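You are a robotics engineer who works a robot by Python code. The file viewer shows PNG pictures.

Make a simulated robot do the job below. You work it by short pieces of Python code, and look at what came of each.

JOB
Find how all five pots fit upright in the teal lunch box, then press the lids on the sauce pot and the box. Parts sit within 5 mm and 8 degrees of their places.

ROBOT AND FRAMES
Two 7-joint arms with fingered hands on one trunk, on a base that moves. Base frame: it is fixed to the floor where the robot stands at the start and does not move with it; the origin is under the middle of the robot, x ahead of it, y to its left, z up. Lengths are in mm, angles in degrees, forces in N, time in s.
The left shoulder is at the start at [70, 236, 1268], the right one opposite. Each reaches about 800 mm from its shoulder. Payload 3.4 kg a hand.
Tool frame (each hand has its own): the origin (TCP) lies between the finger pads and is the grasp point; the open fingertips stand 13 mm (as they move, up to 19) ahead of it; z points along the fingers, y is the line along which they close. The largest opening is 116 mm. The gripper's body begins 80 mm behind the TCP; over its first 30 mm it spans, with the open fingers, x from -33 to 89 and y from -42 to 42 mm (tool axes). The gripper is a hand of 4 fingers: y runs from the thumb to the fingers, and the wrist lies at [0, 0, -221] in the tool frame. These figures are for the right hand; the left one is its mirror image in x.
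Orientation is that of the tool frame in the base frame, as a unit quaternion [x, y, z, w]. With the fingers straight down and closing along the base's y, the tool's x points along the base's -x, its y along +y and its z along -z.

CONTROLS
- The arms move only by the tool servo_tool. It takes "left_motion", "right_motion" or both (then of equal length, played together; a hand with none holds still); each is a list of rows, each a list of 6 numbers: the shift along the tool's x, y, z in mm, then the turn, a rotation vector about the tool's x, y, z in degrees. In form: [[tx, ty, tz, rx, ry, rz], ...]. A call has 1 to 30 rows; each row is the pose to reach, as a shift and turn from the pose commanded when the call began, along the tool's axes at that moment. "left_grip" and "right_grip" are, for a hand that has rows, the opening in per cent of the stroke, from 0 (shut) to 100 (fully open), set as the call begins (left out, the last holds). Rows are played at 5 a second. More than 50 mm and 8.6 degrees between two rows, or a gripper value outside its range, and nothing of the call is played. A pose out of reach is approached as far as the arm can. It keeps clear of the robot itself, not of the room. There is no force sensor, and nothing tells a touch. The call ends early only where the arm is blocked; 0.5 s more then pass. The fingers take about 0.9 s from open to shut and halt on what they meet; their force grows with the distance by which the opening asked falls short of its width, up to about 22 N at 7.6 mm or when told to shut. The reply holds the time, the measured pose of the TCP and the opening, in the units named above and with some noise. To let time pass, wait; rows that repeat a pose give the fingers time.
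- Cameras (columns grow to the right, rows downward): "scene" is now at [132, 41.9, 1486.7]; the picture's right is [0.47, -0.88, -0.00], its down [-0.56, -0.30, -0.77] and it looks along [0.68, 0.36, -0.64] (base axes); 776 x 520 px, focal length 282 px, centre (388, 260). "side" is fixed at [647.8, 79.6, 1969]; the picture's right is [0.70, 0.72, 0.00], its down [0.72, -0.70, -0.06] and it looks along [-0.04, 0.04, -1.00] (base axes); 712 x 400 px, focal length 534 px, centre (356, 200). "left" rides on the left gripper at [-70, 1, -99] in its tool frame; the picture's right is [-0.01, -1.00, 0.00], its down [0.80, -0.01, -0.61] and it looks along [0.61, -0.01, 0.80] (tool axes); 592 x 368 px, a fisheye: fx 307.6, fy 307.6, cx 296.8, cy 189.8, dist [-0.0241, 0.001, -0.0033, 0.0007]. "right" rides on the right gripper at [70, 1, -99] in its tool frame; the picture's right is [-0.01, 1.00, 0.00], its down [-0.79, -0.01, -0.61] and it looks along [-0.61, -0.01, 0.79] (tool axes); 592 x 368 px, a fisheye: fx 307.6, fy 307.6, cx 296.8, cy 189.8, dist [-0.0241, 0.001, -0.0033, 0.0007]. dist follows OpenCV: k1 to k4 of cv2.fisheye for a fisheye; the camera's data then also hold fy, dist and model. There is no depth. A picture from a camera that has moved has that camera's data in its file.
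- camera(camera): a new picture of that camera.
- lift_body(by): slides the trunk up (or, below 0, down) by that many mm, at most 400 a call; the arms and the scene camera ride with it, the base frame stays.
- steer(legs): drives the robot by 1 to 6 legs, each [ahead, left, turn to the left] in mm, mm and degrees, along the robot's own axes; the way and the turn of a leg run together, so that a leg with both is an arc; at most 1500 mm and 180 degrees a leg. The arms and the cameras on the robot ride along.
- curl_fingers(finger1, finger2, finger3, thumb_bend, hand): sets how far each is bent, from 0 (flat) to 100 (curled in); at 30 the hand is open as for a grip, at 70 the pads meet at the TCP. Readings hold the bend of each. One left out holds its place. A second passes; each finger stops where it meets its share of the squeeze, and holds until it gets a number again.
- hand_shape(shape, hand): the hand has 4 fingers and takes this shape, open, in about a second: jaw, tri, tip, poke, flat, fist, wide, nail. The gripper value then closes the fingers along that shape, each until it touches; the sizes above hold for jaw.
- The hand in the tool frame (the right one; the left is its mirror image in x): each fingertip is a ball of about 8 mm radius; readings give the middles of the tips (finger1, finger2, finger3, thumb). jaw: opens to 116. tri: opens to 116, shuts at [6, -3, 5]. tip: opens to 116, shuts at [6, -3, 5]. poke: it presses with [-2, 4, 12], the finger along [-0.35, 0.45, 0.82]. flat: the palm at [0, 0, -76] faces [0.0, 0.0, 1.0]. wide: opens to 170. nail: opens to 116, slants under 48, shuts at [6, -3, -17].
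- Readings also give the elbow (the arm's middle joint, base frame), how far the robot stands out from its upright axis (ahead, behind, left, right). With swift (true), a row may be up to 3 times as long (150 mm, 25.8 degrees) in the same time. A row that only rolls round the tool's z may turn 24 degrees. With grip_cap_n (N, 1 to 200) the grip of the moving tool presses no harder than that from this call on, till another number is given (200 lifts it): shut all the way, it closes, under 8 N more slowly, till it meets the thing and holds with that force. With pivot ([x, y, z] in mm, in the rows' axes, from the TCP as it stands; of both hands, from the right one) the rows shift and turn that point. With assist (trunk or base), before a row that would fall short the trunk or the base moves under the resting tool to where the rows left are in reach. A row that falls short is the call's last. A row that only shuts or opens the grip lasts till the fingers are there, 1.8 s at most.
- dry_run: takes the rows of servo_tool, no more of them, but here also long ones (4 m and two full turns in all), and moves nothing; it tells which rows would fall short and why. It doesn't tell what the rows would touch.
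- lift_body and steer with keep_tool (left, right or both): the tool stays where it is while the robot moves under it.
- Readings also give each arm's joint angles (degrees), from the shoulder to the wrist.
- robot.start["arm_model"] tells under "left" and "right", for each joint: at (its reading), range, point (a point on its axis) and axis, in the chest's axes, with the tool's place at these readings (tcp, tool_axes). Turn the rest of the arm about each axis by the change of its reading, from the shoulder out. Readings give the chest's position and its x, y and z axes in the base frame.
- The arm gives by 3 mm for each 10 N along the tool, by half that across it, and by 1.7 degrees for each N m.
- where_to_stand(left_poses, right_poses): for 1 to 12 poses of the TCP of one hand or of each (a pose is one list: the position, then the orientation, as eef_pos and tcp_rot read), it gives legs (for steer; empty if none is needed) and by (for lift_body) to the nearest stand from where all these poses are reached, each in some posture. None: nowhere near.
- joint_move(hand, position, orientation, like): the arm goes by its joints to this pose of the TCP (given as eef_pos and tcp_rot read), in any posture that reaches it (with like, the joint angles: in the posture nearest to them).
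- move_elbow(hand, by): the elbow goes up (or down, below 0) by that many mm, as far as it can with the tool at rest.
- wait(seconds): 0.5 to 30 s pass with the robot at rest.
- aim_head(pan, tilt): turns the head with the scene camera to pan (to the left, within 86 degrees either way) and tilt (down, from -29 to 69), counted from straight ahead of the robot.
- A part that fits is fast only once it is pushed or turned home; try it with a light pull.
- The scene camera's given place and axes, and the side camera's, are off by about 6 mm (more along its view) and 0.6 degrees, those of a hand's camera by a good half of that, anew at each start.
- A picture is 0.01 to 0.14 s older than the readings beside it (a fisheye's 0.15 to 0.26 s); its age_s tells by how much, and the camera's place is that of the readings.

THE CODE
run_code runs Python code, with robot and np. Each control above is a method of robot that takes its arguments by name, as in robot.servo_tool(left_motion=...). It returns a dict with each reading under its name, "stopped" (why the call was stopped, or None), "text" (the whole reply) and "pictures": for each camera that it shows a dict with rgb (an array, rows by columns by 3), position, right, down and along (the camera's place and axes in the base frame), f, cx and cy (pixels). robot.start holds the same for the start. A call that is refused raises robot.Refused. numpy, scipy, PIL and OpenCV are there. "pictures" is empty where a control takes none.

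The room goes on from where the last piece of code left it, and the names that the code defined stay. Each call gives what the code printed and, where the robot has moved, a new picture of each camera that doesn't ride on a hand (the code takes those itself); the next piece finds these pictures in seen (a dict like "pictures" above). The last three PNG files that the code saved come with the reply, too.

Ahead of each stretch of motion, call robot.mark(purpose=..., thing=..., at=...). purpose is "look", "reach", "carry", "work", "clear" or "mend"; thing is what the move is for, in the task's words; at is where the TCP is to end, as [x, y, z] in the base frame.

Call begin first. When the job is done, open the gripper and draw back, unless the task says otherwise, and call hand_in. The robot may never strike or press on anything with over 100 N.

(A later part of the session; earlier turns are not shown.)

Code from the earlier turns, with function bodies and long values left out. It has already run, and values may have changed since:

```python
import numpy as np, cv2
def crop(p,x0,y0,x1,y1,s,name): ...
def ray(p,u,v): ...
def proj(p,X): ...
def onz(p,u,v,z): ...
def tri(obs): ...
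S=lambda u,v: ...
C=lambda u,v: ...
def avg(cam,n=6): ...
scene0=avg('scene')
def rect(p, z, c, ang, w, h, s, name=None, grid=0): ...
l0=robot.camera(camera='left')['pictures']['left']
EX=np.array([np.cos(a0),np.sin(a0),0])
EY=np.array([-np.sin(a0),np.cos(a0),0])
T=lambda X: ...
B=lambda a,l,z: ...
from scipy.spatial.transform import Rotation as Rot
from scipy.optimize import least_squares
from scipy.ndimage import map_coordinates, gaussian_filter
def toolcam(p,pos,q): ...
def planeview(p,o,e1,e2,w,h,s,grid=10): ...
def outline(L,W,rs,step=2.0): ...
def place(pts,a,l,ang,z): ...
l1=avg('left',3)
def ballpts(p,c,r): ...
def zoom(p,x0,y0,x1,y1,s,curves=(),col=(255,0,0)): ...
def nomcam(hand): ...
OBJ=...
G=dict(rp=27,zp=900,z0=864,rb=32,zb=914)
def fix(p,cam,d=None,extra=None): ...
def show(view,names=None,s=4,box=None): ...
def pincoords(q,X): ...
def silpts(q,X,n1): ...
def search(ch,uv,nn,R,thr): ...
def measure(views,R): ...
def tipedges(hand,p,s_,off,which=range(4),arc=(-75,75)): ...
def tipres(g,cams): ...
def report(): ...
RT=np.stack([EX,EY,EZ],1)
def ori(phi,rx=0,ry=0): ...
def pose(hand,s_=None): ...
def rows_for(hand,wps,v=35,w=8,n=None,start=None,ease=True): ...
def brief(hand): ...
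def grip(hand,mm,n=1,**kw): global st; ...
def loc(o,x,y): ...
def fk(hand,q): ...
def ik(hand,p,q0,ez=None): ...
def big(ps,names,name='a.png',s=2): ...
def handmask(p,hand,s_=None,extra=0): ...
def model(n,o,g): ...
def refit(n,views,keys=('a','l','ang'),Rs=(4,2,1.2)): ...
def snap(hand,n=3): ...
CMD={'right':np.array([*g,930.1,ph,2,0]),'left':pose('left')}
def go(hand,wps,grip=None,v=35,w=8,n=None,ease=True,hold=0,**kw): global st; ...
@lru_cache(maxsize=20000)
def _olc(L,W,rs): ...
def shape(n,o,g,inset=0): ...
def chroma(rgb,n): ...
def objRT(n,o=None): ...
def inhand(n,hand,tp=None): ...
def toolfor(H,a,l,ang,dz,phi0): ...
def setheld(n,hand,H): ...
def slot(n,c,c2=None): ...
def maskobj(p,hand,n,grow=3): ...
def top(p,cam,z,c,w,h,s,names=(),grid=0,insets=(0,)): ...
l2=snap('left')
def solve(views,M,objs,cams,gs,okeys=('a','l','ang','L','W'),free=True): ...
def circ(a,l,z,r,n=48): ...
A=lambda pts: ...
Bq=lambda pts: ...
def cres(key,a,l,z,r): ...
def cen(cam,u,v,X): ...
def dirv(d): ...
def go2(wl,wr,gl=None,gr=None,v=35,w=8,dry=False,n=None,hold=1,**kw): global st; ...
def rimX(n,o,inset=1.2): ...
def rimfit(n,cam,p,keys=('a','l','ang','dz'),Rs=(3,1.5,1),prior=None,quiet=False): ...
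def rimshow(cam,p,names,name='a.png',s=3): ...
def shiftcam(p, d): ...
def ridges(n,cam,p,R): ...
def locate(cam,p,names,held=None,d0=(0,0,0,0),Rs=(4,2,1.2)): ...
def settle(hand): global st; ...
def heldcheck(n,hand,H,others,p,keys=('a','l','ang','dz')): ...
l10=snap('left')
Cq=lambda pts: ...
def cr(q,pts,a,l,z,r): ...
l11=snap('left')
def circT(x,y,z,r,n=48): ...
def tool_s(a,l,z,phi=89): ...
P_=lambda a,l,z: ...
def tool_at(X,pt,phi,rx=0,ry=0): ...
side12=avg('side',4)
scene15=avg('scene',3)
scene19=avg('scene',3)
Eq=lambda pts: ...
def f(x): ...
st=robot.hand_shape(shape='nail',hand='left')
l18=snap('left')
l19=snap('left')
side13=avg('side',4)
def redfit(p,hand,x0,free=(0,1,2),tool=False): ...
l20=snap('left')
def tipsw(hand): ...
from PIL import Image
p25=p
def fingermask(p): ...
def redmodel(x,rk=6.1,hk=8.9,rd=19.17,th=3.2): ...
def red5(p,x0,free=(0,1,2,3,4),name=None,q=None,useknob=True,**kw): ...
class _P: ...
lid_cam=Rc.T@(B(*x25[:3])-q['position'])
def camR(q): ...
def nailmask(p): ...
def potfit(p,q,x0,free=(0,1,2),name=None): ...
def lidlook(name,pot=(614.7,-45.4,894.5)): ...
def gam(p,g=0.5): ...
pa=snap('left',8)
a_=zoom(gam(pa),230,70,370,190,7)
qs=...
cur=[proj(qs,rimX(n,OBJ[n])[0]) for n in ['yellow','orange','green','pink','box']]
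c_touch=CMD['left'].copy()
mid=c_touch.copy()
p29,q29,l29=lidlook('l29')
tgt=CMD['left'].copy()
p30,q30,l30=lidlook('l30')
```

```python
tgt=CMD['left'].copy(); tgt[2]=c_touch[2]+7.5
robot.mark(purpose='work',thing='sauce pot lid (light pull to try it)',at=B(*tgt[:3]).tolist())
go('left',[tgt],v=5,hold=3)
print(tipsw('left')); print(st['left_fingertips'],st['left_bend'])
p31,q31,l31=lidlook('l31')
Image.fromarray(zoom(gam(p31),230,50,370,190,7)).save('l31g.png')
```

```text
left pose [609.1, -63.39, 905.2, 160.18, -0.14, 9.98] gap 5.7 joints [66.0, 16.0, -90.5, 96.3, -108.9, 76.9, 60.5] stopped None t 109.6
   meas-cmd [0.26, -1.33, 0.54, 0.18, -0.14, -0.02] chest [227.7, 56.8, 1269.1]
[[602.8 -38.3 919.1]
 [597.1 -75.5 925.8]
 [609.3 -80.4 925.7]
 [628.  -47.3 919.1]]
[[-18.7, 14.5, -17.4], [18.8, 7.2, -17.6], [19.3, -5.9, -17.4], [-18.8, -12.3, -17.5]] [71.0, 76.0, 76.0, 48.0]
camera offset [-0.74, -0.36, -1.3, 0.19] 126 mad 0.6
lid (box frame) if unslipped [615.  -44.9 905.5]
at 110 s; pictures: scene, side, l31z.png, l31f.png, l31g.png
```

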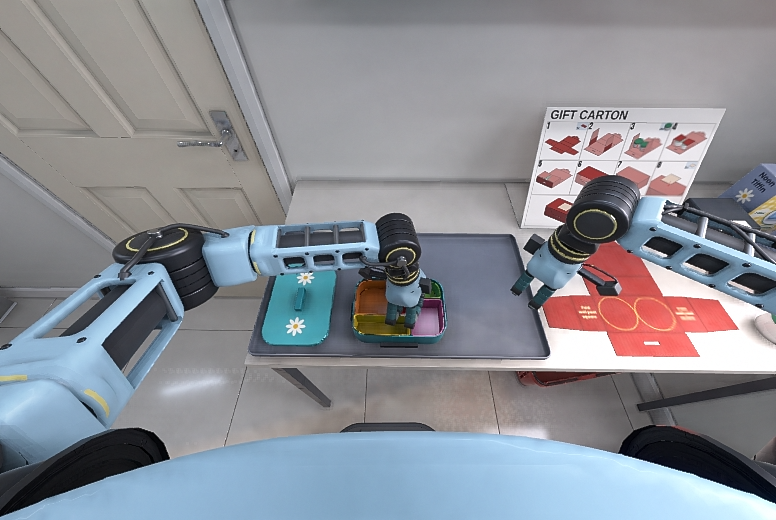

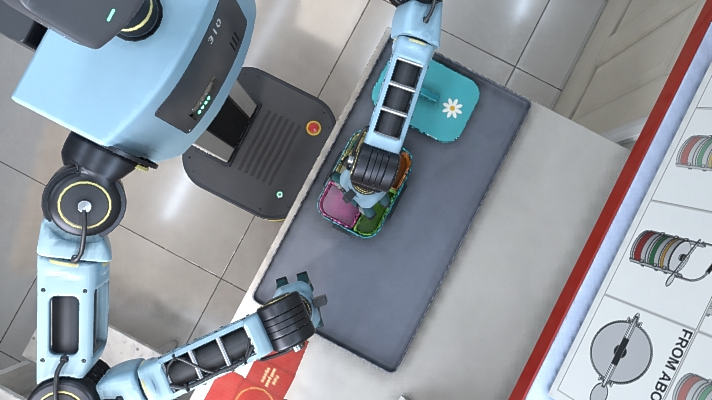

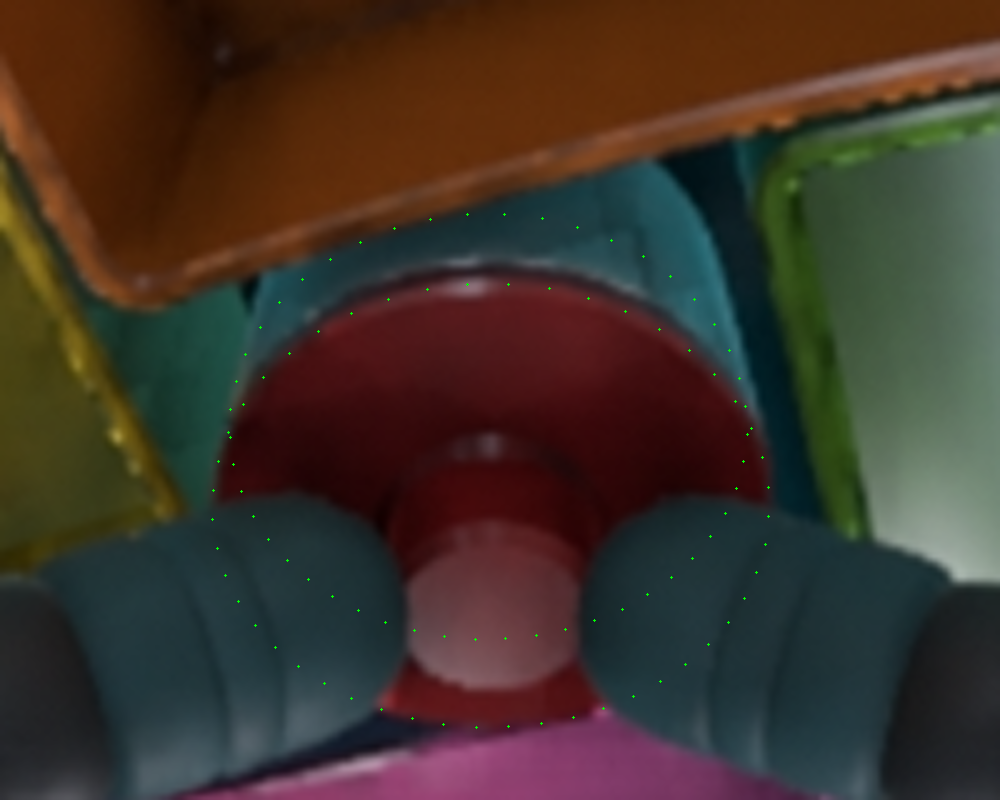

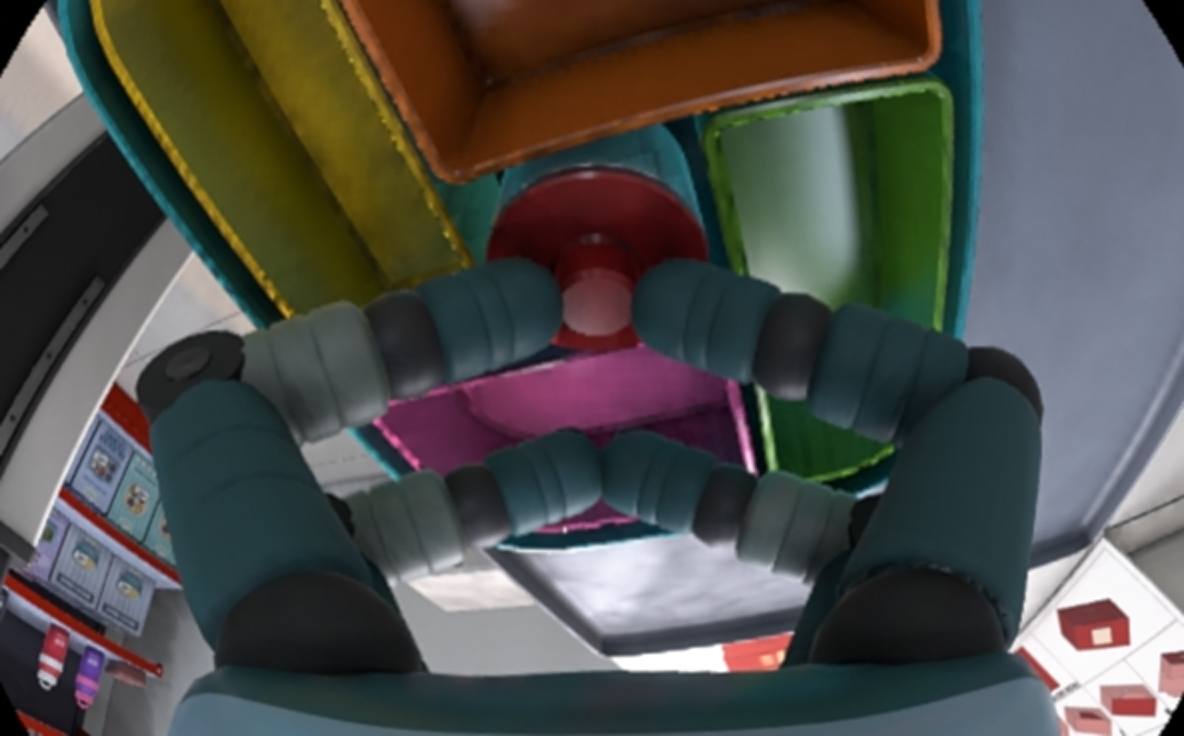

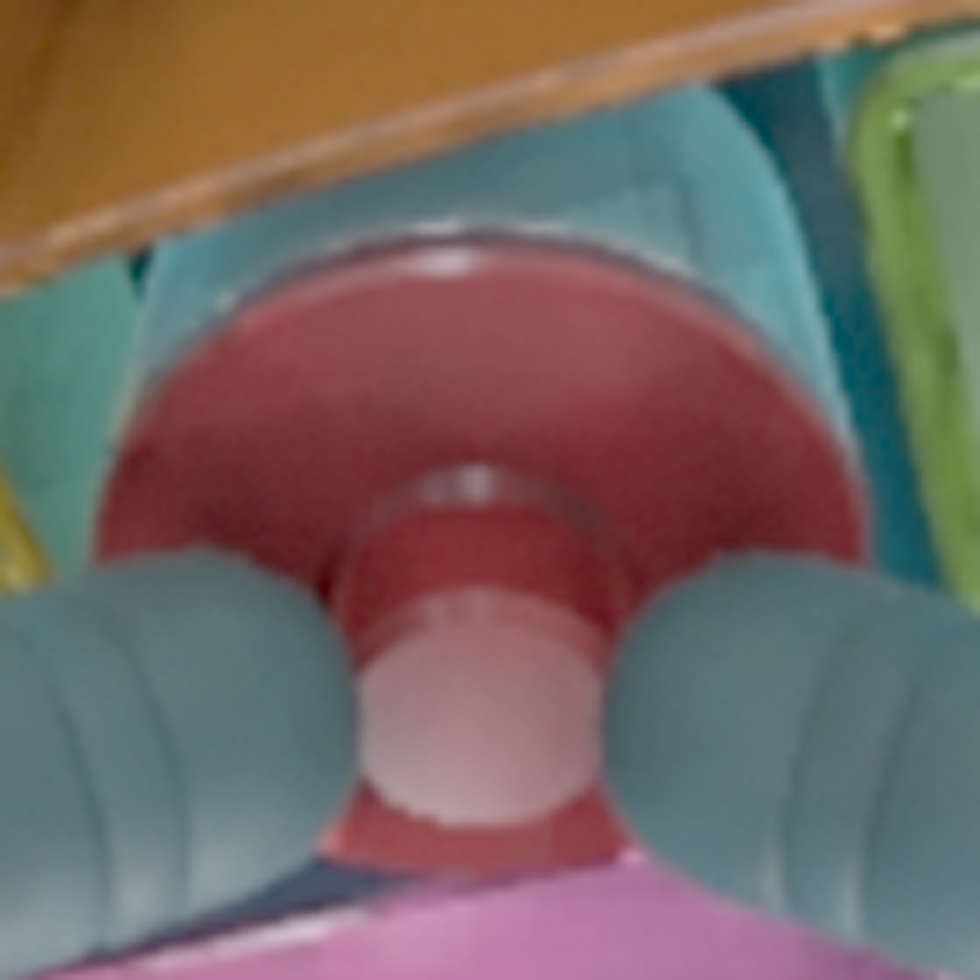

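```python
tgt=CMD['left'].copy(); tgt[2]=c_touch[2]-1.2
robot.mark(purpose='carry',thing='sauce pot',at=B(*tgt[:3]).tolist())
go('left',[tgt],v=4,hold=1)
print(st['left_fingertips'],st['left_bend'])
robot.mark(purpose='clear',thing='sauce pot lid',at=B(*tgt[:3]).tolist())
grip('left',18,n=1)
p32=snap('left')
Image.fromarray(zoom(gam(p32),210,50,390,190,5)).save('l32g.png')
names=[k for k,v in globals().items() if isinstance(v,dict) and 'rgb' in v]
print([(k,globals()[k]['rgb'].shape[:2]) for k in names])
names=[k for k,v in globals().items() if isinstance(v,dict) and 'side' in v]
print(names)
```

```text
left pose [607.64, -62.69, 897.1, 160.18, -0.14, 9.98] gap 5.7 joints [65.3, 15.8, -91.0, 95.4, -109.6, 76.0, 60.1] stopped None t 111.0
   meas-cmd [-1.19, -0.63, 1.14, 0.18, -0.14, -0.02] chest [227.7, 56.7, 1269.1]
[[-18.7, 14.5, -17.4], [18.8, 7.2, -17.6], [19.3, -5.9, -17.4], [-18.8, -12.3, -17.5]] [71.0, 76.0, 76.0, 48.0]
left pose [607.14, -62.62, 897.5, 160.18, -0.06, 9.9] gap 18.8 joints [65.4, 15.8, -91.0, 95.4, -109.6, 76.1, 60.2] stopped None t 112.4
[[-18.5, 18.5, -17.1], [18.6, 16.9, -17.7], [19.0, -15.8, -18.6], [-18.0, -15.6, -17.7]] [68.0, 69.0, 70.0, 48.0]
[('p', (368, 592)), ('a', (368, 592)), ('side0', (400, 712)), ('scene0', (520, 776)), ('l0', (368, 592)), ('r0', (368, 592)), ('tc', (368, 592)), ('scene1', (520, 776)), ('side1', (400, 712)), ('l1', (368, 592)), ('r1', (368, 592)), ('pp', (368, 592)), ('r2', (368, 592)), ('r3', (368, 592)), ('r4', (368, 592)), ('side2', (400, 712)), ('scene2', (520, 776)), ('tcv', (368, 592)), ('tco', (368, 592)), ('r5', (368, 592)), ('r6', (368, 592)), ('r7', (368, 592)), ('scene3', (520, 776)), ('r8', (368, 592)), ('scene4', (520, 776)), ('r9', (368, 592)), ('r10', (368, 592)), ('r11', (368, 592)), ('l2', (368, 592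)), ('r12', (368, 592)), ('scene5', (520, 776)), ('side5', (400, 712)), ('l3', (368, 592)), ('l4', (368, 592)), ('scene6', (520, 776)), ('l5', (368, 592)), ('scene7', (520, 776)), ('l6', (368, 592)), ('scene8', (520, 776)), ('l7', (368, 592)), ('l8', (368, 592)), ('q', (368, 592)), ('l9', (368, 592)), ('r13', (368, 592)), ('scene9', (520, 776)), ('side9', (400, 712)), ('r14', (368, 592)), ('r15', (368, 592)), ('scene10', (520, 776)), ('r15s', (368, 592)), ('r16', (368, 592)), ('r16s', (368, 592)), ('r17', (368, 592)), ('r17s', (368, 592)), ('r18', (368, 592)), ('r18s', (368, 592)), ('l10', (368, 592)), ('l11', (368, 592)), ('r19', (368, 592)), ('scene11', (520, 776)), ('side11', (400, 712)), ('l12', (368, 592)), ('scene12', (520, 776)), ('l13', (368, 592)), ('scene13', (520, 776)), ('l13s', (368, 592)), ('sc', (520, 776)), ('l14', (368, 592)), ('scene14', (520, 776)), ('l14s', (368, 592)), ('l15', (368, 592)), ('r20', (368, 592)), ('l16', (368, 592)), ('side12', (400, 712)), ('scene15', (520, 776)), ('r21', (368, 592)), ('scene16', (520, 776)), ('r21s', (368, 592)), ('r22', (368, 592)), ('scene17', (520, 776)), ('r22s', (368, 592)), ('r23', (368, 592)), ('scene18', (520, 776)), ('r23s', (368, 592)), ('r24', (368, 592)), ('scene19', (520, 776)), ('r24s', (368, 592)), ('r25', (368, 592)), ('r25s', (368, 592)), ('l17', (368, 592)), ('r26', (368, 592)), ('r26s', (368, 592)), ('q2', (368, 592)), ('tv', (368, 592)), ('rr', (368, 592)), ('l18', (368, 592)), ('l19', (368, 592)), ('r27', (368, 592)), ('side13', (400, 712)), ('l20', (368, 592)), ('pf', (368, 592)), ('p25', (368, 592)), ('tq', (368, 592)), ('p26', (368, 592)), ('qs', (368, 592)), ('p27', (368, 592)), ('p28', (368, 592)), ('q28', (368, 592)), ('pa', (368, 592)), ('p29', (368, 592)), ('q29', (368, 592)), ('p30', (368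, 592)), ('q30', (368, 592)), ('p31', (368, 592)), ('q31', (368, 592)), ('p32', (368, 592))]
['seen', 'P', 'CAM', 'org']
at 112 s; pictures: scene, side, l32g.png
```

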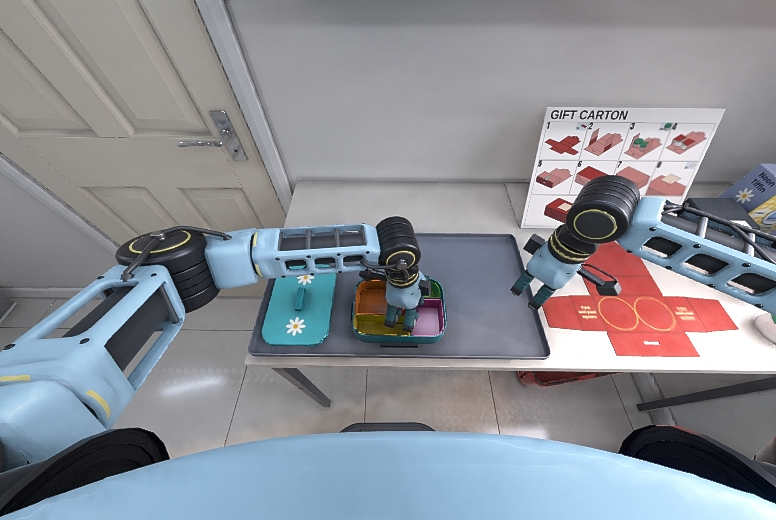

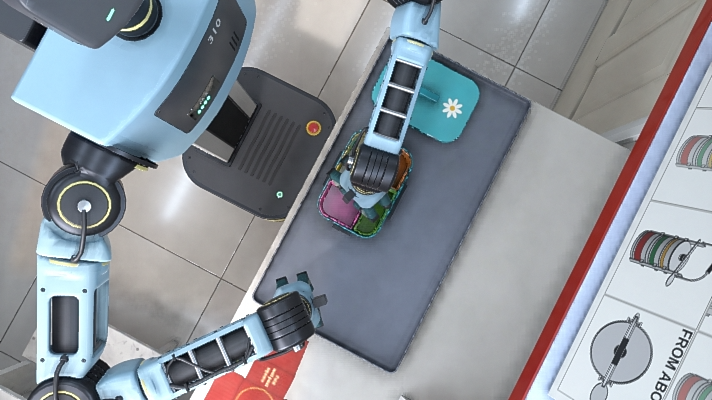

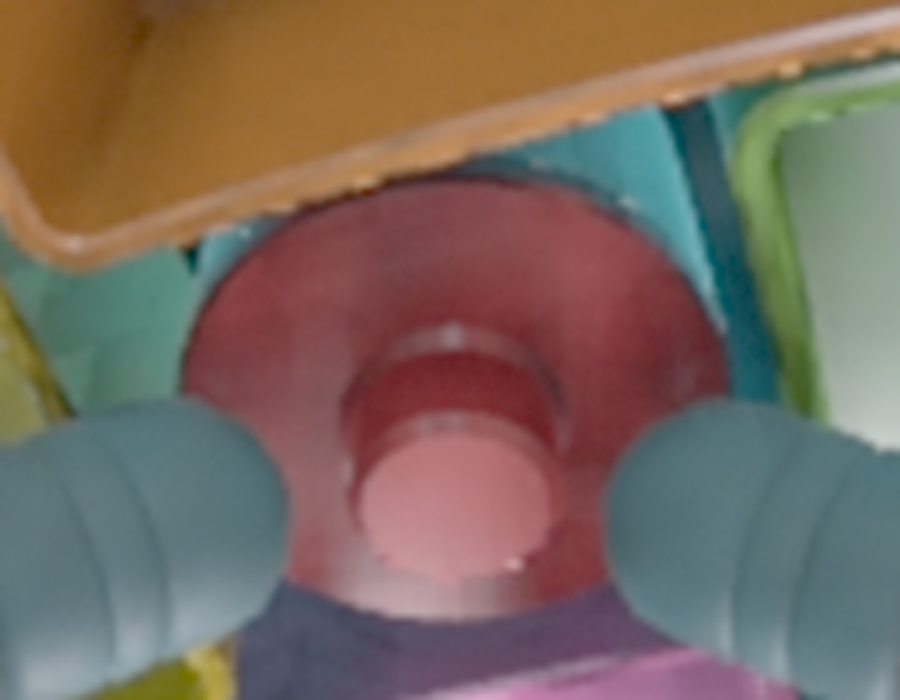

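```python
print(G)
ims=[l0['rgb'],l1['rgb'],l18['rgb'],l19['rgb'],l2['rgb'],l10['rgb']]
Image.fromarray(np.vstack([np.hstack(ims[:2]),np.hstack(ims[2:4]),np.hstack(ims[4:6])])).save('lids.png')
```

```text
{'rp': np.float64(28.29083752963343), 'zp': np.float64(899.4387284890321), 'z0': np.float64(864.755970310348), 'rb': np.float64(33.52629131677634), 'zb': np.float64(907.3871954371584), 'tp': np.float64(1.4938261223406486), 'tb': np.float64(1.2867530088408237), 'fz': np.float64(1.5137615949146646), 'fr': np.float64(7.392755468638431), 'fy': np.float64(0.3211406922795751)}
at 112 s; pictures: lids.png
```

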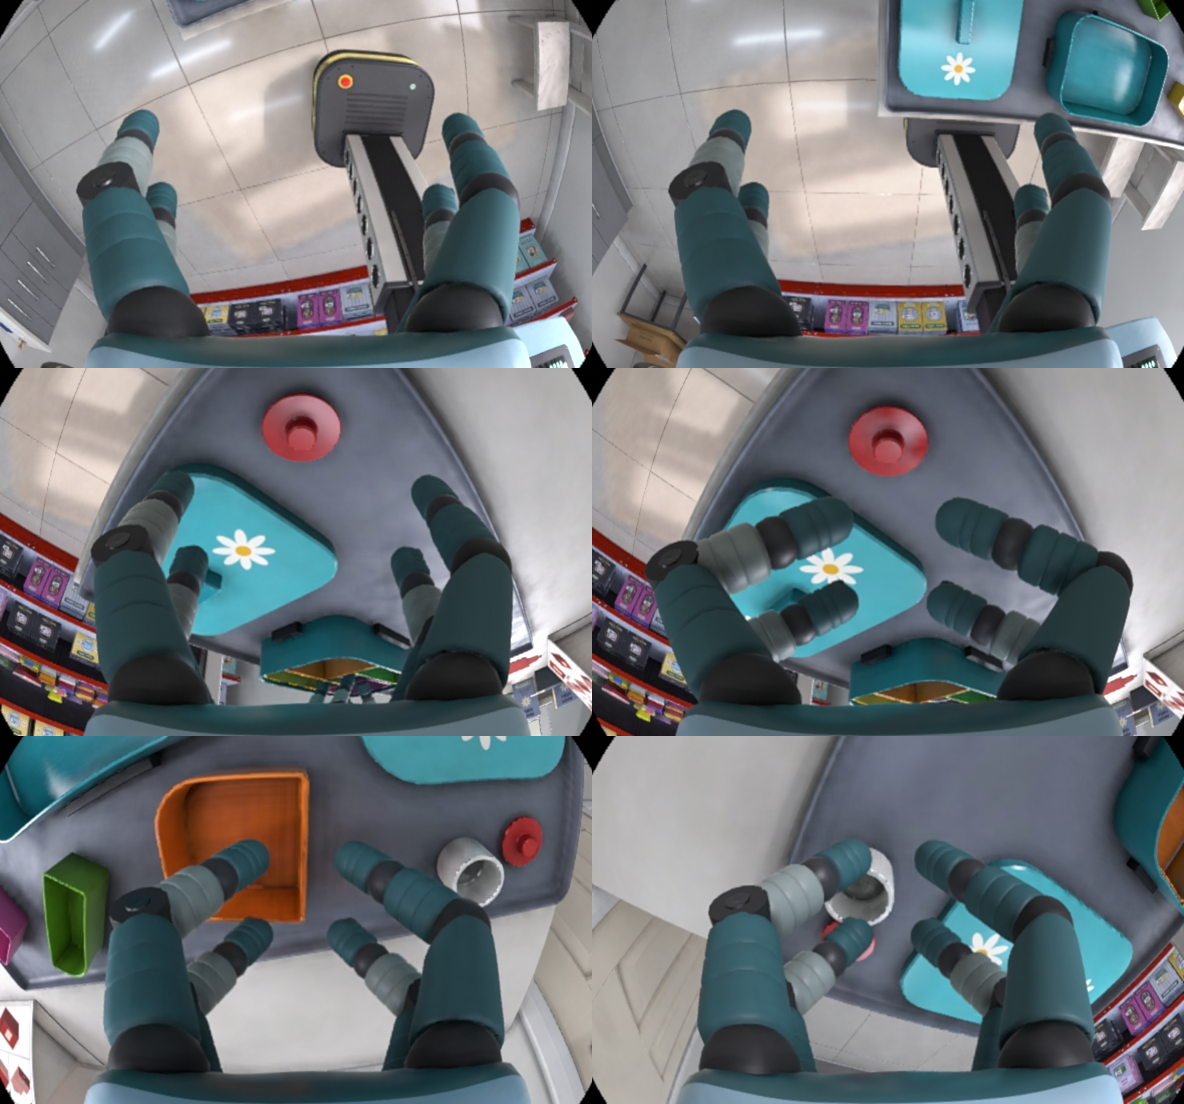

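```python
def rr_(L,W,R,step=5):
    pts=[];ns=[]
    cs=[(L/2-R,W/2-R,0),(-L/2+R,W/2-R,90),(-L/2+R,-W/2+R,180),(L/2-R,-W/2+R,270)]
    for i,(cx,cy,a0) in enumerate(cs):
        for t in np.radians(np.linspace(a0,a0+90,10)): pts.append([cx+R*np.cos(t),cy+R*np.sin(t)]); ns.append([np.cos(t),np.sin(t)])
        nx=cs[(i+1)%4]; t=np.radians(a0+90); n_=np.array([np.cos(t),np.sin(t)]); p0=np.array([cx,cy])+R*n_; p1=np.array(nx[:2])+R*n_
        m=24 if i%2==0 else 14
        for s in np.linspace(0,1,m+2)[1:-1]: pts.append(p0+(p1-p0)*s); ns.append(n_)
    return np.array(pts),np.array(ns)
def lidR(x): return RT@Rot.from_euler('z',x[3],degrees=True).as_matrix()@Rot.from_rotvec(np.radians([x[4],x[5],0])).as_matrix()
def lidpts(x,P3): return np.asarray(P3,float)@lidR(x).T+B(*x[:3])
LD=dict(L=199.3,W=139.4,R=33.5)
def lidout(x,h=0,ins=0):
    pts,ns=rr_(LD['L']-2*ins,LD['W']-2*ins,LD['R']-ins); return lidpts(x,np.c_[pts,np.full(len(pts),h)])
xl=np.array([638,185,877.5,-1,0,0.])
out=[]
for pp_,cam in [(side13,'side'),(scene19,'scene'),(l1,'left'),(l18,'left'),(l2,'left'),(l10,'left')]:
    im=top(pp_,cam,xl[2],xl[:2],190,250,2.2)
    for X in lidout(xl):
        a_,l_,_=T(X); cv2.circle(im,(int(round(190*2.2/2-(l_-xl[1])*2.2)),int(round(250*2.2/2-(a_-xl[0])*2.2))),1,(255,0,0),-1)
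    out.append(im)
Image.fromarray(np.vstack([np.hstack(out[:3]),np.hstack(out[3:])])).save('lidtops.png')
```

```text
at 112 s; pictures: lidtops.png
```

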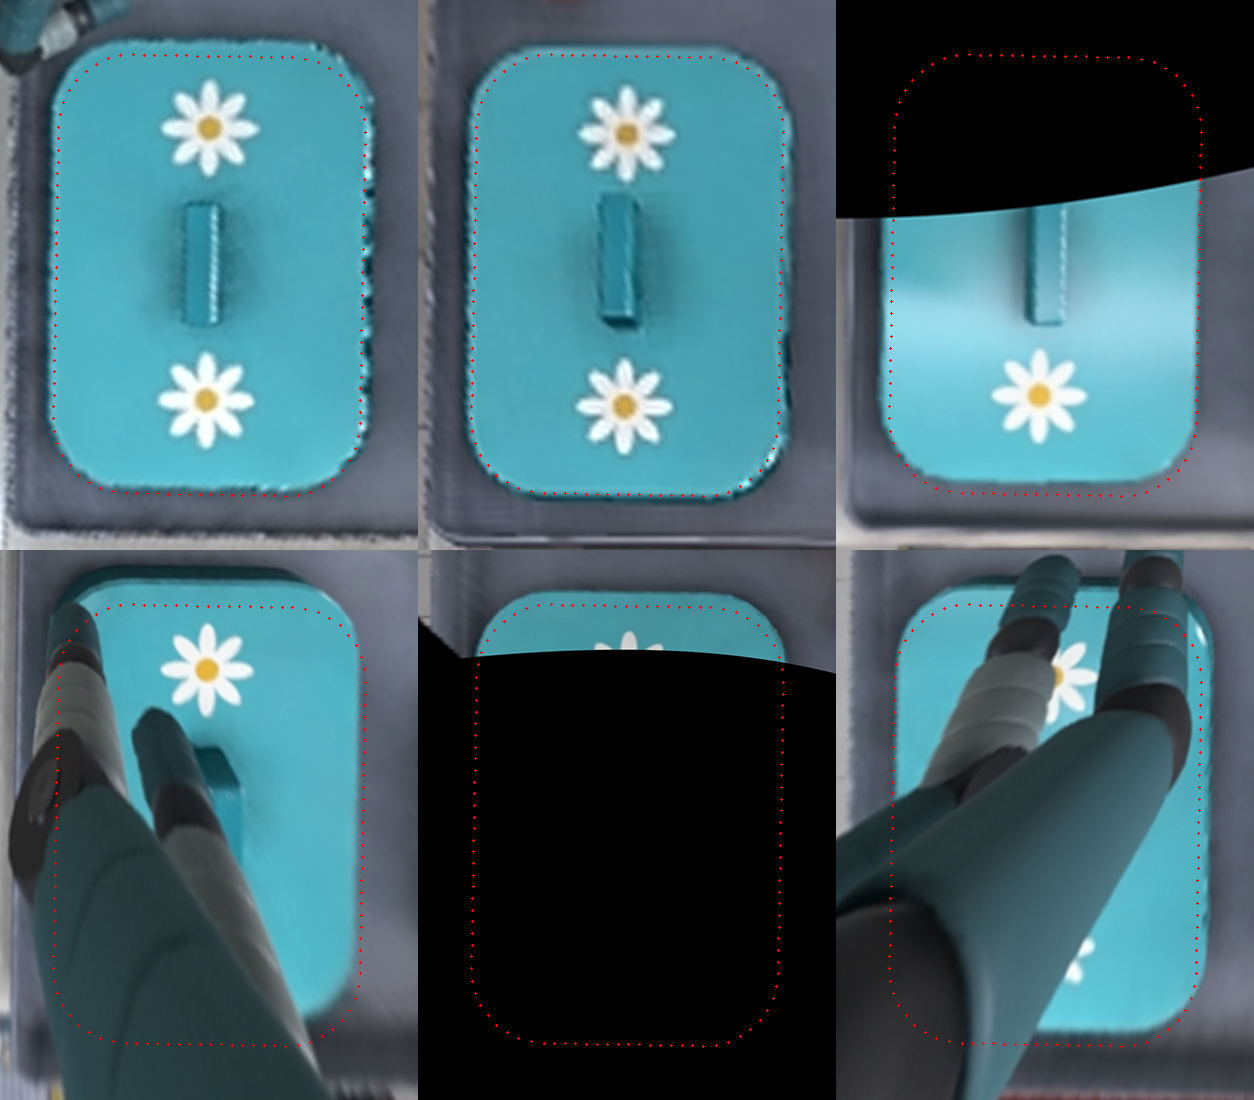

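```python
def flower(p,cam,X0,z=877.5):
    q=fix(p,cam); im=planeview(q,B(X0[0],X0[1],z),-EY,-EX,36,36,4,0).astype(float)
    y=np.clip(im[...,0]-im[...,2]-50,0,None)
    if (y>0).sum()<300: return None
    vv,uu=np.mgrid[:y.shape[0],:y.shape[1]]; u=(y*uu).sum()/y.sum(); v=(y*vv).sum()/y.sum()
    X=B(X0[0]-(v-72)/4,X0[1]-(u-72)/4,z); return proj(q,X),T(X),(y>0).sum()
views=[('side13',side13,'side'),('side12',side12,'side'),('scene19',scene19,'scene'),('scene15',scene15,'scene'),('scene0',scene0,'scene'),('l1',l1,'left'),('l18',l18,'left'),('l19',l19,'left'),('l20',l20,'left'),('p25',p25,'left'),('l10',l10,'left'),('l11',l11,'left')]
FL={}
for nm,X0 in [('back',(704,185)),('front',(580,186))]:
    obs=[]
    for n_,pp_,cam in views:
        r=flower(pp_,cam,X0)
        if r is not None: print(nm,n_,r[1].round(1),r[2],T(fix(pp_,cam)['position']).round()); obs.append((n_,fix(pp_,cam),r[0]))
    FL[nm]=obs
```

```text
back side13 [704.8 184.9 877.5] 1330 [ 640. -133. 1969.]
back side12 [704.8 185.  877.5] 1331 [ 640. -133. 1969.]
back scene19 [702.  185.2 877.5] 1314 [ 350.  -14. 1466.]
back scene15 [702.5 185.2 877.5] 1379 [ 351.  -15. 1464.]
back scene0 [701.6 185.5 877.5] 1034 [ 129.   -2. 1487.]
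back l18 [708.6 186.1 877.5] 1593 [ 845.  270. 1002.]
back l19 [709.3 186.6 877.5] 1552 [ 843.  264. 1004.]
back p25 [709.  186.5 877.5] 1580 [840. 262. 982.]
back l10 [705.9 178.7 877.5] 400 [ 827.   80. 1032.]
front side13 [581.3 186.4 877.5] 1431 [ 640. -133. 1969.]
front side12 [581.2 186.3 877.5] 1448 [ 640. -133. 1969.]
front scene19 [578.4 186.3 877.5] 1559 [ 350.  -14. 1466.]
front scene15 [578.4 186.4 877.5] 1589 [ 351.  -15. 1464.]
front scene0 [577.9 187.3 877.5] 1524 [ 129.   -2. 1487.]
front l1 [583.4 187.8 877.5] 1601 [ 676.  272. 1238.]
front l11 [586.3 181.9 877.5] 831 [828.  81. 990.]
at 112 s; pictures: none, as the robot has not moved
```

```python
for nm in FL:
    obs=[(q_,u[0],u[1]) for n_,q_,u in FL[nm] if n_ not in('l10','l11','scene0')]
    X,res=tri(obs); print(nm,T(X),res)
a_=zoom(gam(l18,.6),140,70,350,230,5); b_=zoom(gam(p25,.6),120,110,330,270,5)
Image.fromarray(a_).save('z1.png'); Image.fromarray(b_).save('z2.png')
Image.fromarray(zoom(gam(l20,.6),130,150,360,330,5)).save('z3.png')
```

```text
back [705.  185.3 874.4] [0.5, 0.5, 1.4, 1.2, 1.3, 1.1, 1.0]
front [581.  187.7 872.3] [0.2, 0.1, 0.6, 0.8, 1.6]
at 112 s; pictures: z1.png, z2.png, z3.png
```

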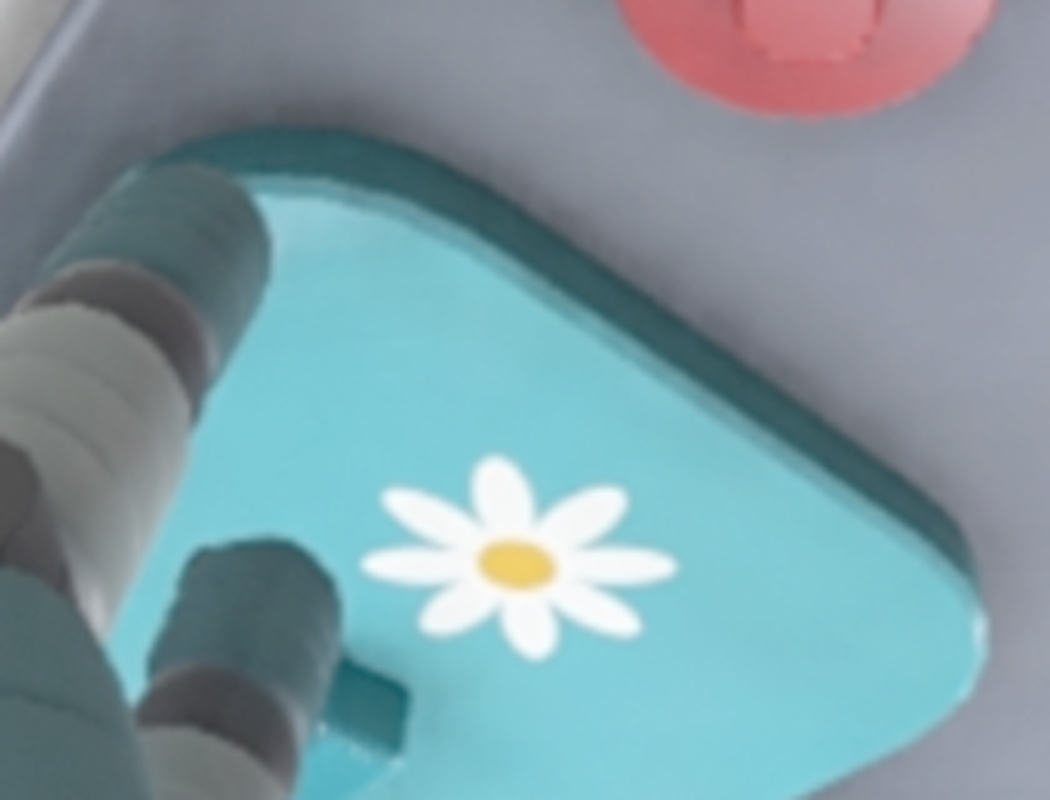

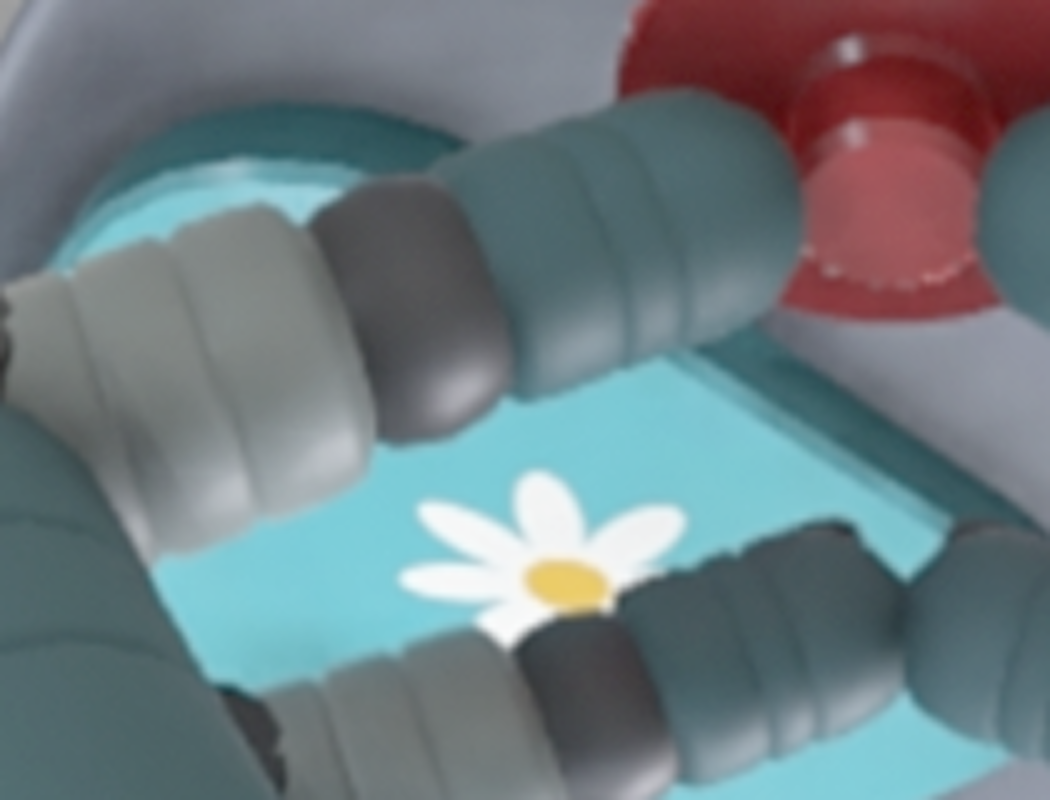

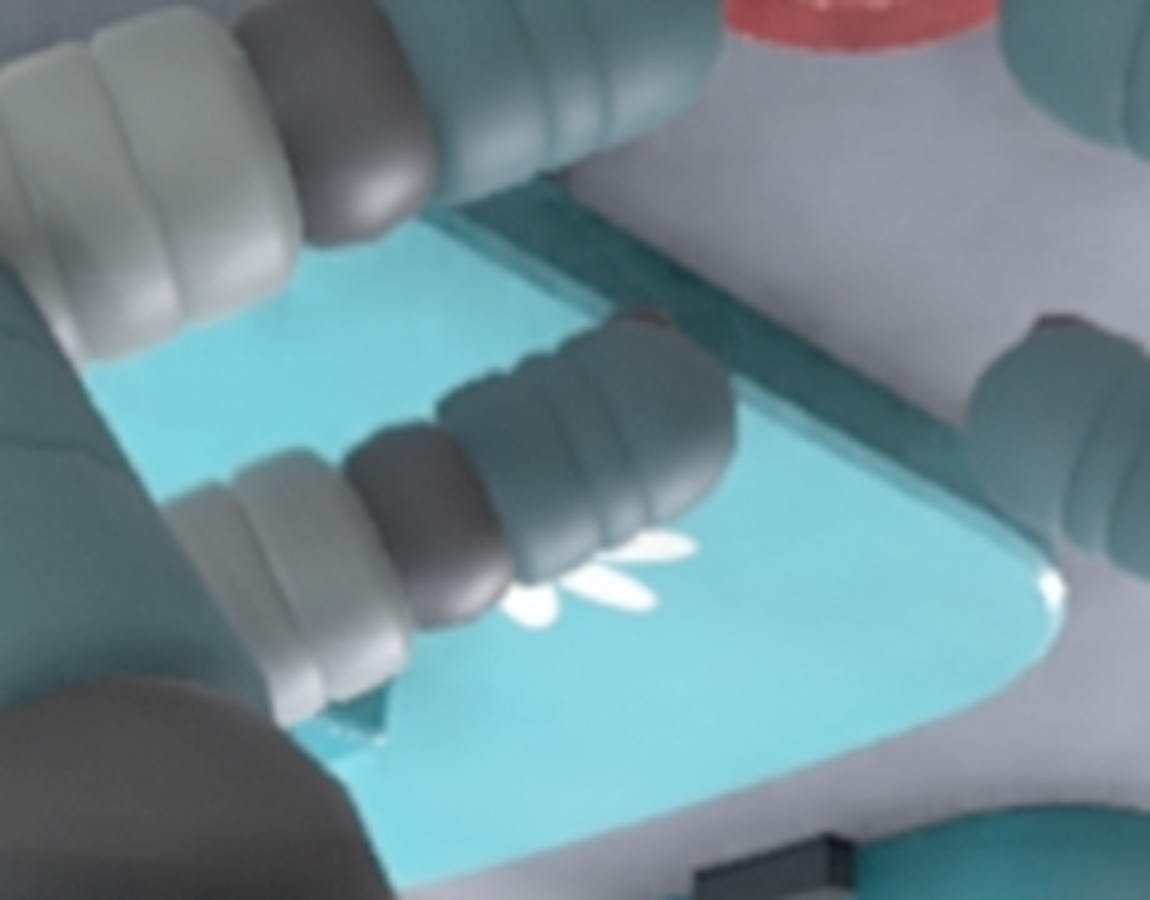

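```python
def lidmodel(x,D):
    pts,_=rr_(D[0],D[1],D[2]); pt2,_=rr_(D[0]-2.4,D[1]-2.4,D[2]-1.2)
    return np.vstack([lidpts(x,np.c_[pts,np.full(len(pts),-1.2)]),lidpts(x,np.c_[pts,np.full(len(pts),-D[3])]),lidpts(x,np.c_[pt2,np.zeros(len(pts))])]),len(pts)
def lidedges(p,q,x,D,R,mask=None,thr=12):
    ch=gaussian_filter(np.log((p['rgb'][...,1]/2.+p['rgb'][...,2]/2.+8)/(p['rgb'][...,0]+8.))*100,.6); X,n1=lidmodel(x,D); out=[]
    for i,uv,nn in silpts(q,X,n1):
        if not(4<uv[0]<ch.shape[1]-5 and 4<uv[1]<ch.shape[0]-5): continue
        e=search(ch,uv,nn,R,thr)
        if e is None: continue
        if mask is not None and mask[int(e[1]),int(e[0])]: continue
        out.append([i,*e,*nn])
    return np.array(out).reshape(-1,5)
def fmask(p):
    m=fingermask(p); m[300:]=True; return m
V=[(side13,'side',None),(scene19,'scene',None),(l1,'left',None),(l18,'left',l18.get('mask')),(l2,'left',None),(l10,'left',l10.get('mask'))]
xl=np.array([643,186.3,875,-0.8,0,0.]); D=np.array([206,146,36,10.2]); off=np.zeros((len(V),3))
def qv(k,o):
    q=fix(V[k][0],V[k][1]); q=dict(q); q['position']=q['position']+B(*o); return q
for R in(4,2.5,2):
    E=[lidedges(V[k][0],qv(k,off[k]),xl,D,R,V[k][2]) for k in range(len(V))]
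    def f(y):
        x=np.r_[y[:4],0,0]; DD=np.r_[y[4:7],y[2]-864.8]; X,_=lidmodel(x,DD); r=[]
        for k,e in enumerate(E):
            r.append(((proj(qv(k,y[7+3*k:10+3*k]),X[e[:,0].astype(int)])-e[:,1:3])*e[:,3:5]).sum(1))
        return np.r_[np.concatenate(r),y[7:]*.5]
    s_=least_squares(f,np.r_[xl[:4],D[:3],off.ravel()],loss='cauchy',f_scale=.5); y=s_.x; xl[:4]=y[:4]; D=np.r_[y[4:7],y[2]-864.8]; off=y[7:].reshape(-1,3)
print(xl,D,[len(e) for e in E],np.median(np.abs(s_.fun))); print(off)
HD=dict(L=56,W=15,H=14)
def handle(x,h=None):
    L,W,H=HD['L']/2,HD['W']/2,HD['H']; c=[(-L,-W),(L,-W),(L,W),(-L,W),(-L,-W)]; P=[]
    for z in(0,H):
        for i in range(4):
            for t in np.linspace(0,1,12 if i%2==0 else 5): P.append([c[i][0]+(c[i+1][0]-c[i][0])*t,c[i][1]+(c[i+1][1]-c[i][1])*t,z])
    return lidpts(x,P)
k=3; im1=zoom(gam(l18,.6),140,70,350,260,4,[proj(qv(3,off[3]),lidmodel(xl,D)[0]),proj(qv(3,off[3]),handle(xl))])
c=proj(qv(1,off[1]),B(*xl[:3])).astype(int); im2=zoom(scene19,c[0]-25,c[1]-25,c[0]+25,c[1]+25,15,[proj(qv(1,off[1]),handle(xl))])
im3=zoom(l1,320,0,430,110,7,[proj(qv(2,off[2]),handle(xl)),proj(qv(2,off[2]),lidmodel(xl,D)[0])])
Image.fromarray(im1).save('z1.png');Image.fromarray(im2).save('z2.png');Image.fromarray(im3).save('z3.png')
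```

```text
[642.  186.8 874.3  -0.8   0.    0. ] [208.  149.   38.6   9.5] [111, 114, 65, 64, 28, 46] 0.16380702472643102
[[-1.  -0.3 -0.7]
 [ 0.2 -0.7 -0.5]
 [-2.8  0.9  1.7]
 [ 0.4  1.8  1.5]
 [-0.1 -1.   0.5]
 [ 1.8  0.4  0.8]]
at 112 s; pictures: z1.png, z2.png, z3.png
```

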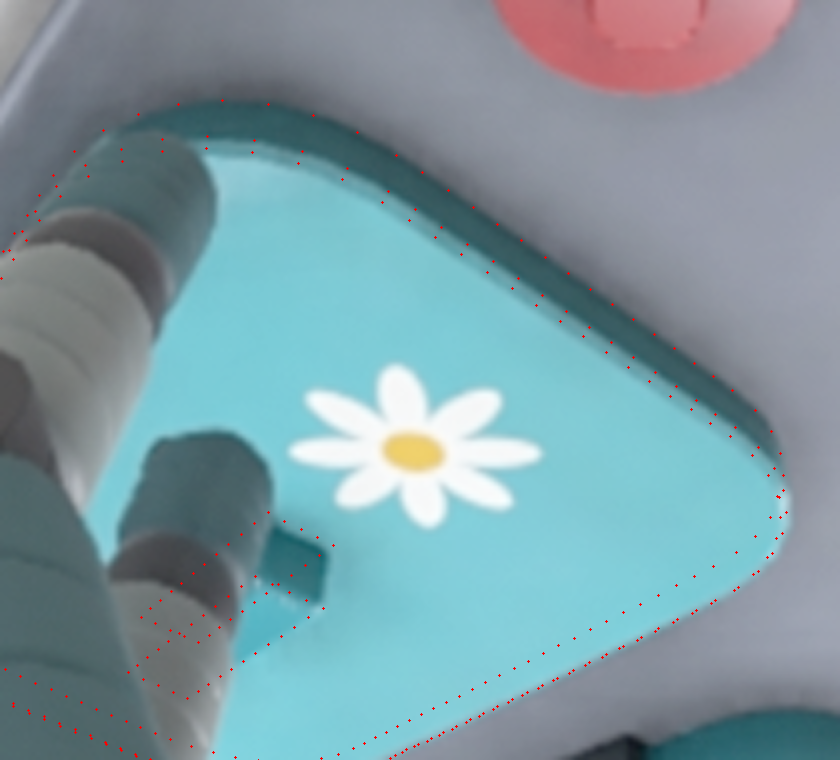

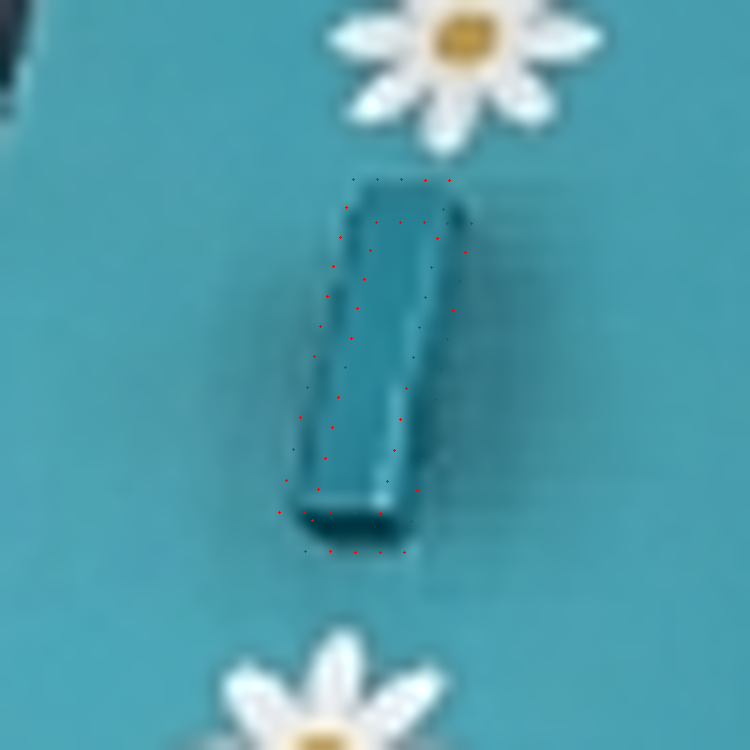

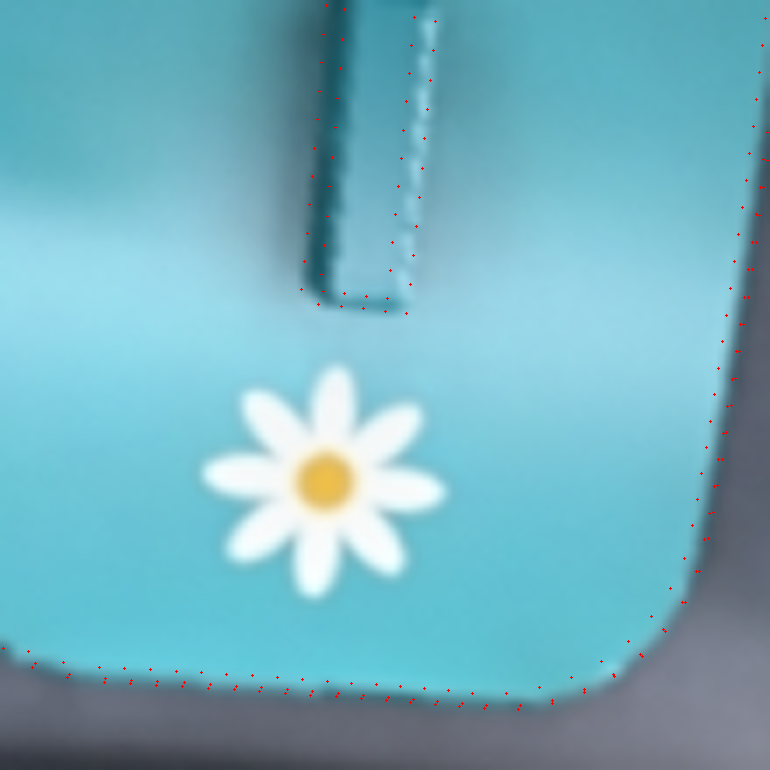

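```python
XL=xl.copy(); DL=D.copy()
c0=CMD['left'].copy(); up=c0.copy(); up[2]+=30
hov=[642.5,187.5,902,89.2,0,0]
w1=[c0[0]+6,c0[1]+45,up[2]+10,147,0,8]; w2=[639,160,928,96,0,1]
rows,Pp=rows_for('left',[w1,w2,hov],35,7.5,start=up); print(len(rows))
print(np.round(Pp,1))
robot.mark(purpose='clear',thing='sauce pot lid',at=B(*up[:3]).tolist())
go('left',[up],v=12)
robot.mark(purpose='reach',thing='box lid',at=B(*hov[:3]).tolist())
go('left',[w1,w2,hov],grip=30,v=35,w=7.5,hold=3)
print(st['left_fingertips'],st['left_bend']); print(tipsw('left'))
p33=snap('left'); side14=avg('side',4); scene20=avg('scene',4)
q=fix(p33,'left')
Image.fromarray(zoom(p33,0,0,592,368,2,[proj(q,lidmodel(XL,DL)[0]),proj(q,handle(XL))])).save('l33.png')
Image.fromarray(np.hstack([top(side14,'side',902,(615,-40),230,170,3,['yellow','orange','green','pink']),top(scene20,'scene',902,(615,-40),230,170,3,['yellow','orange','green','pink'])])).save('boxtop.png')
```

```text
12
[[610.  -53.5 928.5 157.5   0.    9.6]
 [612.4 -35.1 933.6 152.2   0.    8.8]
 [615.7 -10.6 936.  145.1   0.    7.7]
 [619.   13.6 935.8 138.    0.    6.7]
 [622.3  37.6 935.4 130.9   0.    5.7]
 [625.6  61.5 934.8 123.8   0.    4.8]
 [629.   85.6 933.8 116.7   0.    3.8]
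 [632.3 110.2 932.4 109.6   0.    2.9]
 [635.8 135.6 930.4 102.5   0.    1.9]
 [639.3 162.1 927.5  95.5   0.    0.9]
 [641.6 180.  910.9  91.    0.    0.3]
 [642.5 187.5 902.   89.2   0.   -0. ]]
left pose [609.41, -64.97, 926.6, 160.18, -0.14, 9.98] gap 18.1 joints [67.8, 16.3, -88.8, 98.1, -107.2, 79.1, 61.4] stopped None t 114.1
   meas-cmd [0.57, -2.91, 0.64, 0.18, -0.14, -0.02] chest [227.8, 56.8, 1269.1]
left pose [643.56, 186.37, 903.1, 89.46, 0.24, -0.08] gap 29.4 joints [71.8, 54.6, -95.5, 111.9, -108.0, 75.2, -30.5] stopped None t 117.2
   meas-cmd [1.06, -1.13, 1.1, 0.26, 0.24, -0.08] chest [226.6, 57.5, 1268.5]
[[-18.9, 22.9, -17.8], [19.3, 22.9, -18.1], [17.9, -22.6, -18.0], [-19.0, -23.3, -16.8]] [63.0, 64.0, 63.0, 48.0]
[[662.6 209.2 920.8]
 [624.5 209.5 921.1]
 [625.4 164.  921.2]
 [662.3 163.  920. ]]
at 117 s; pictures: scene, side, l33.png, boxtop.png
```

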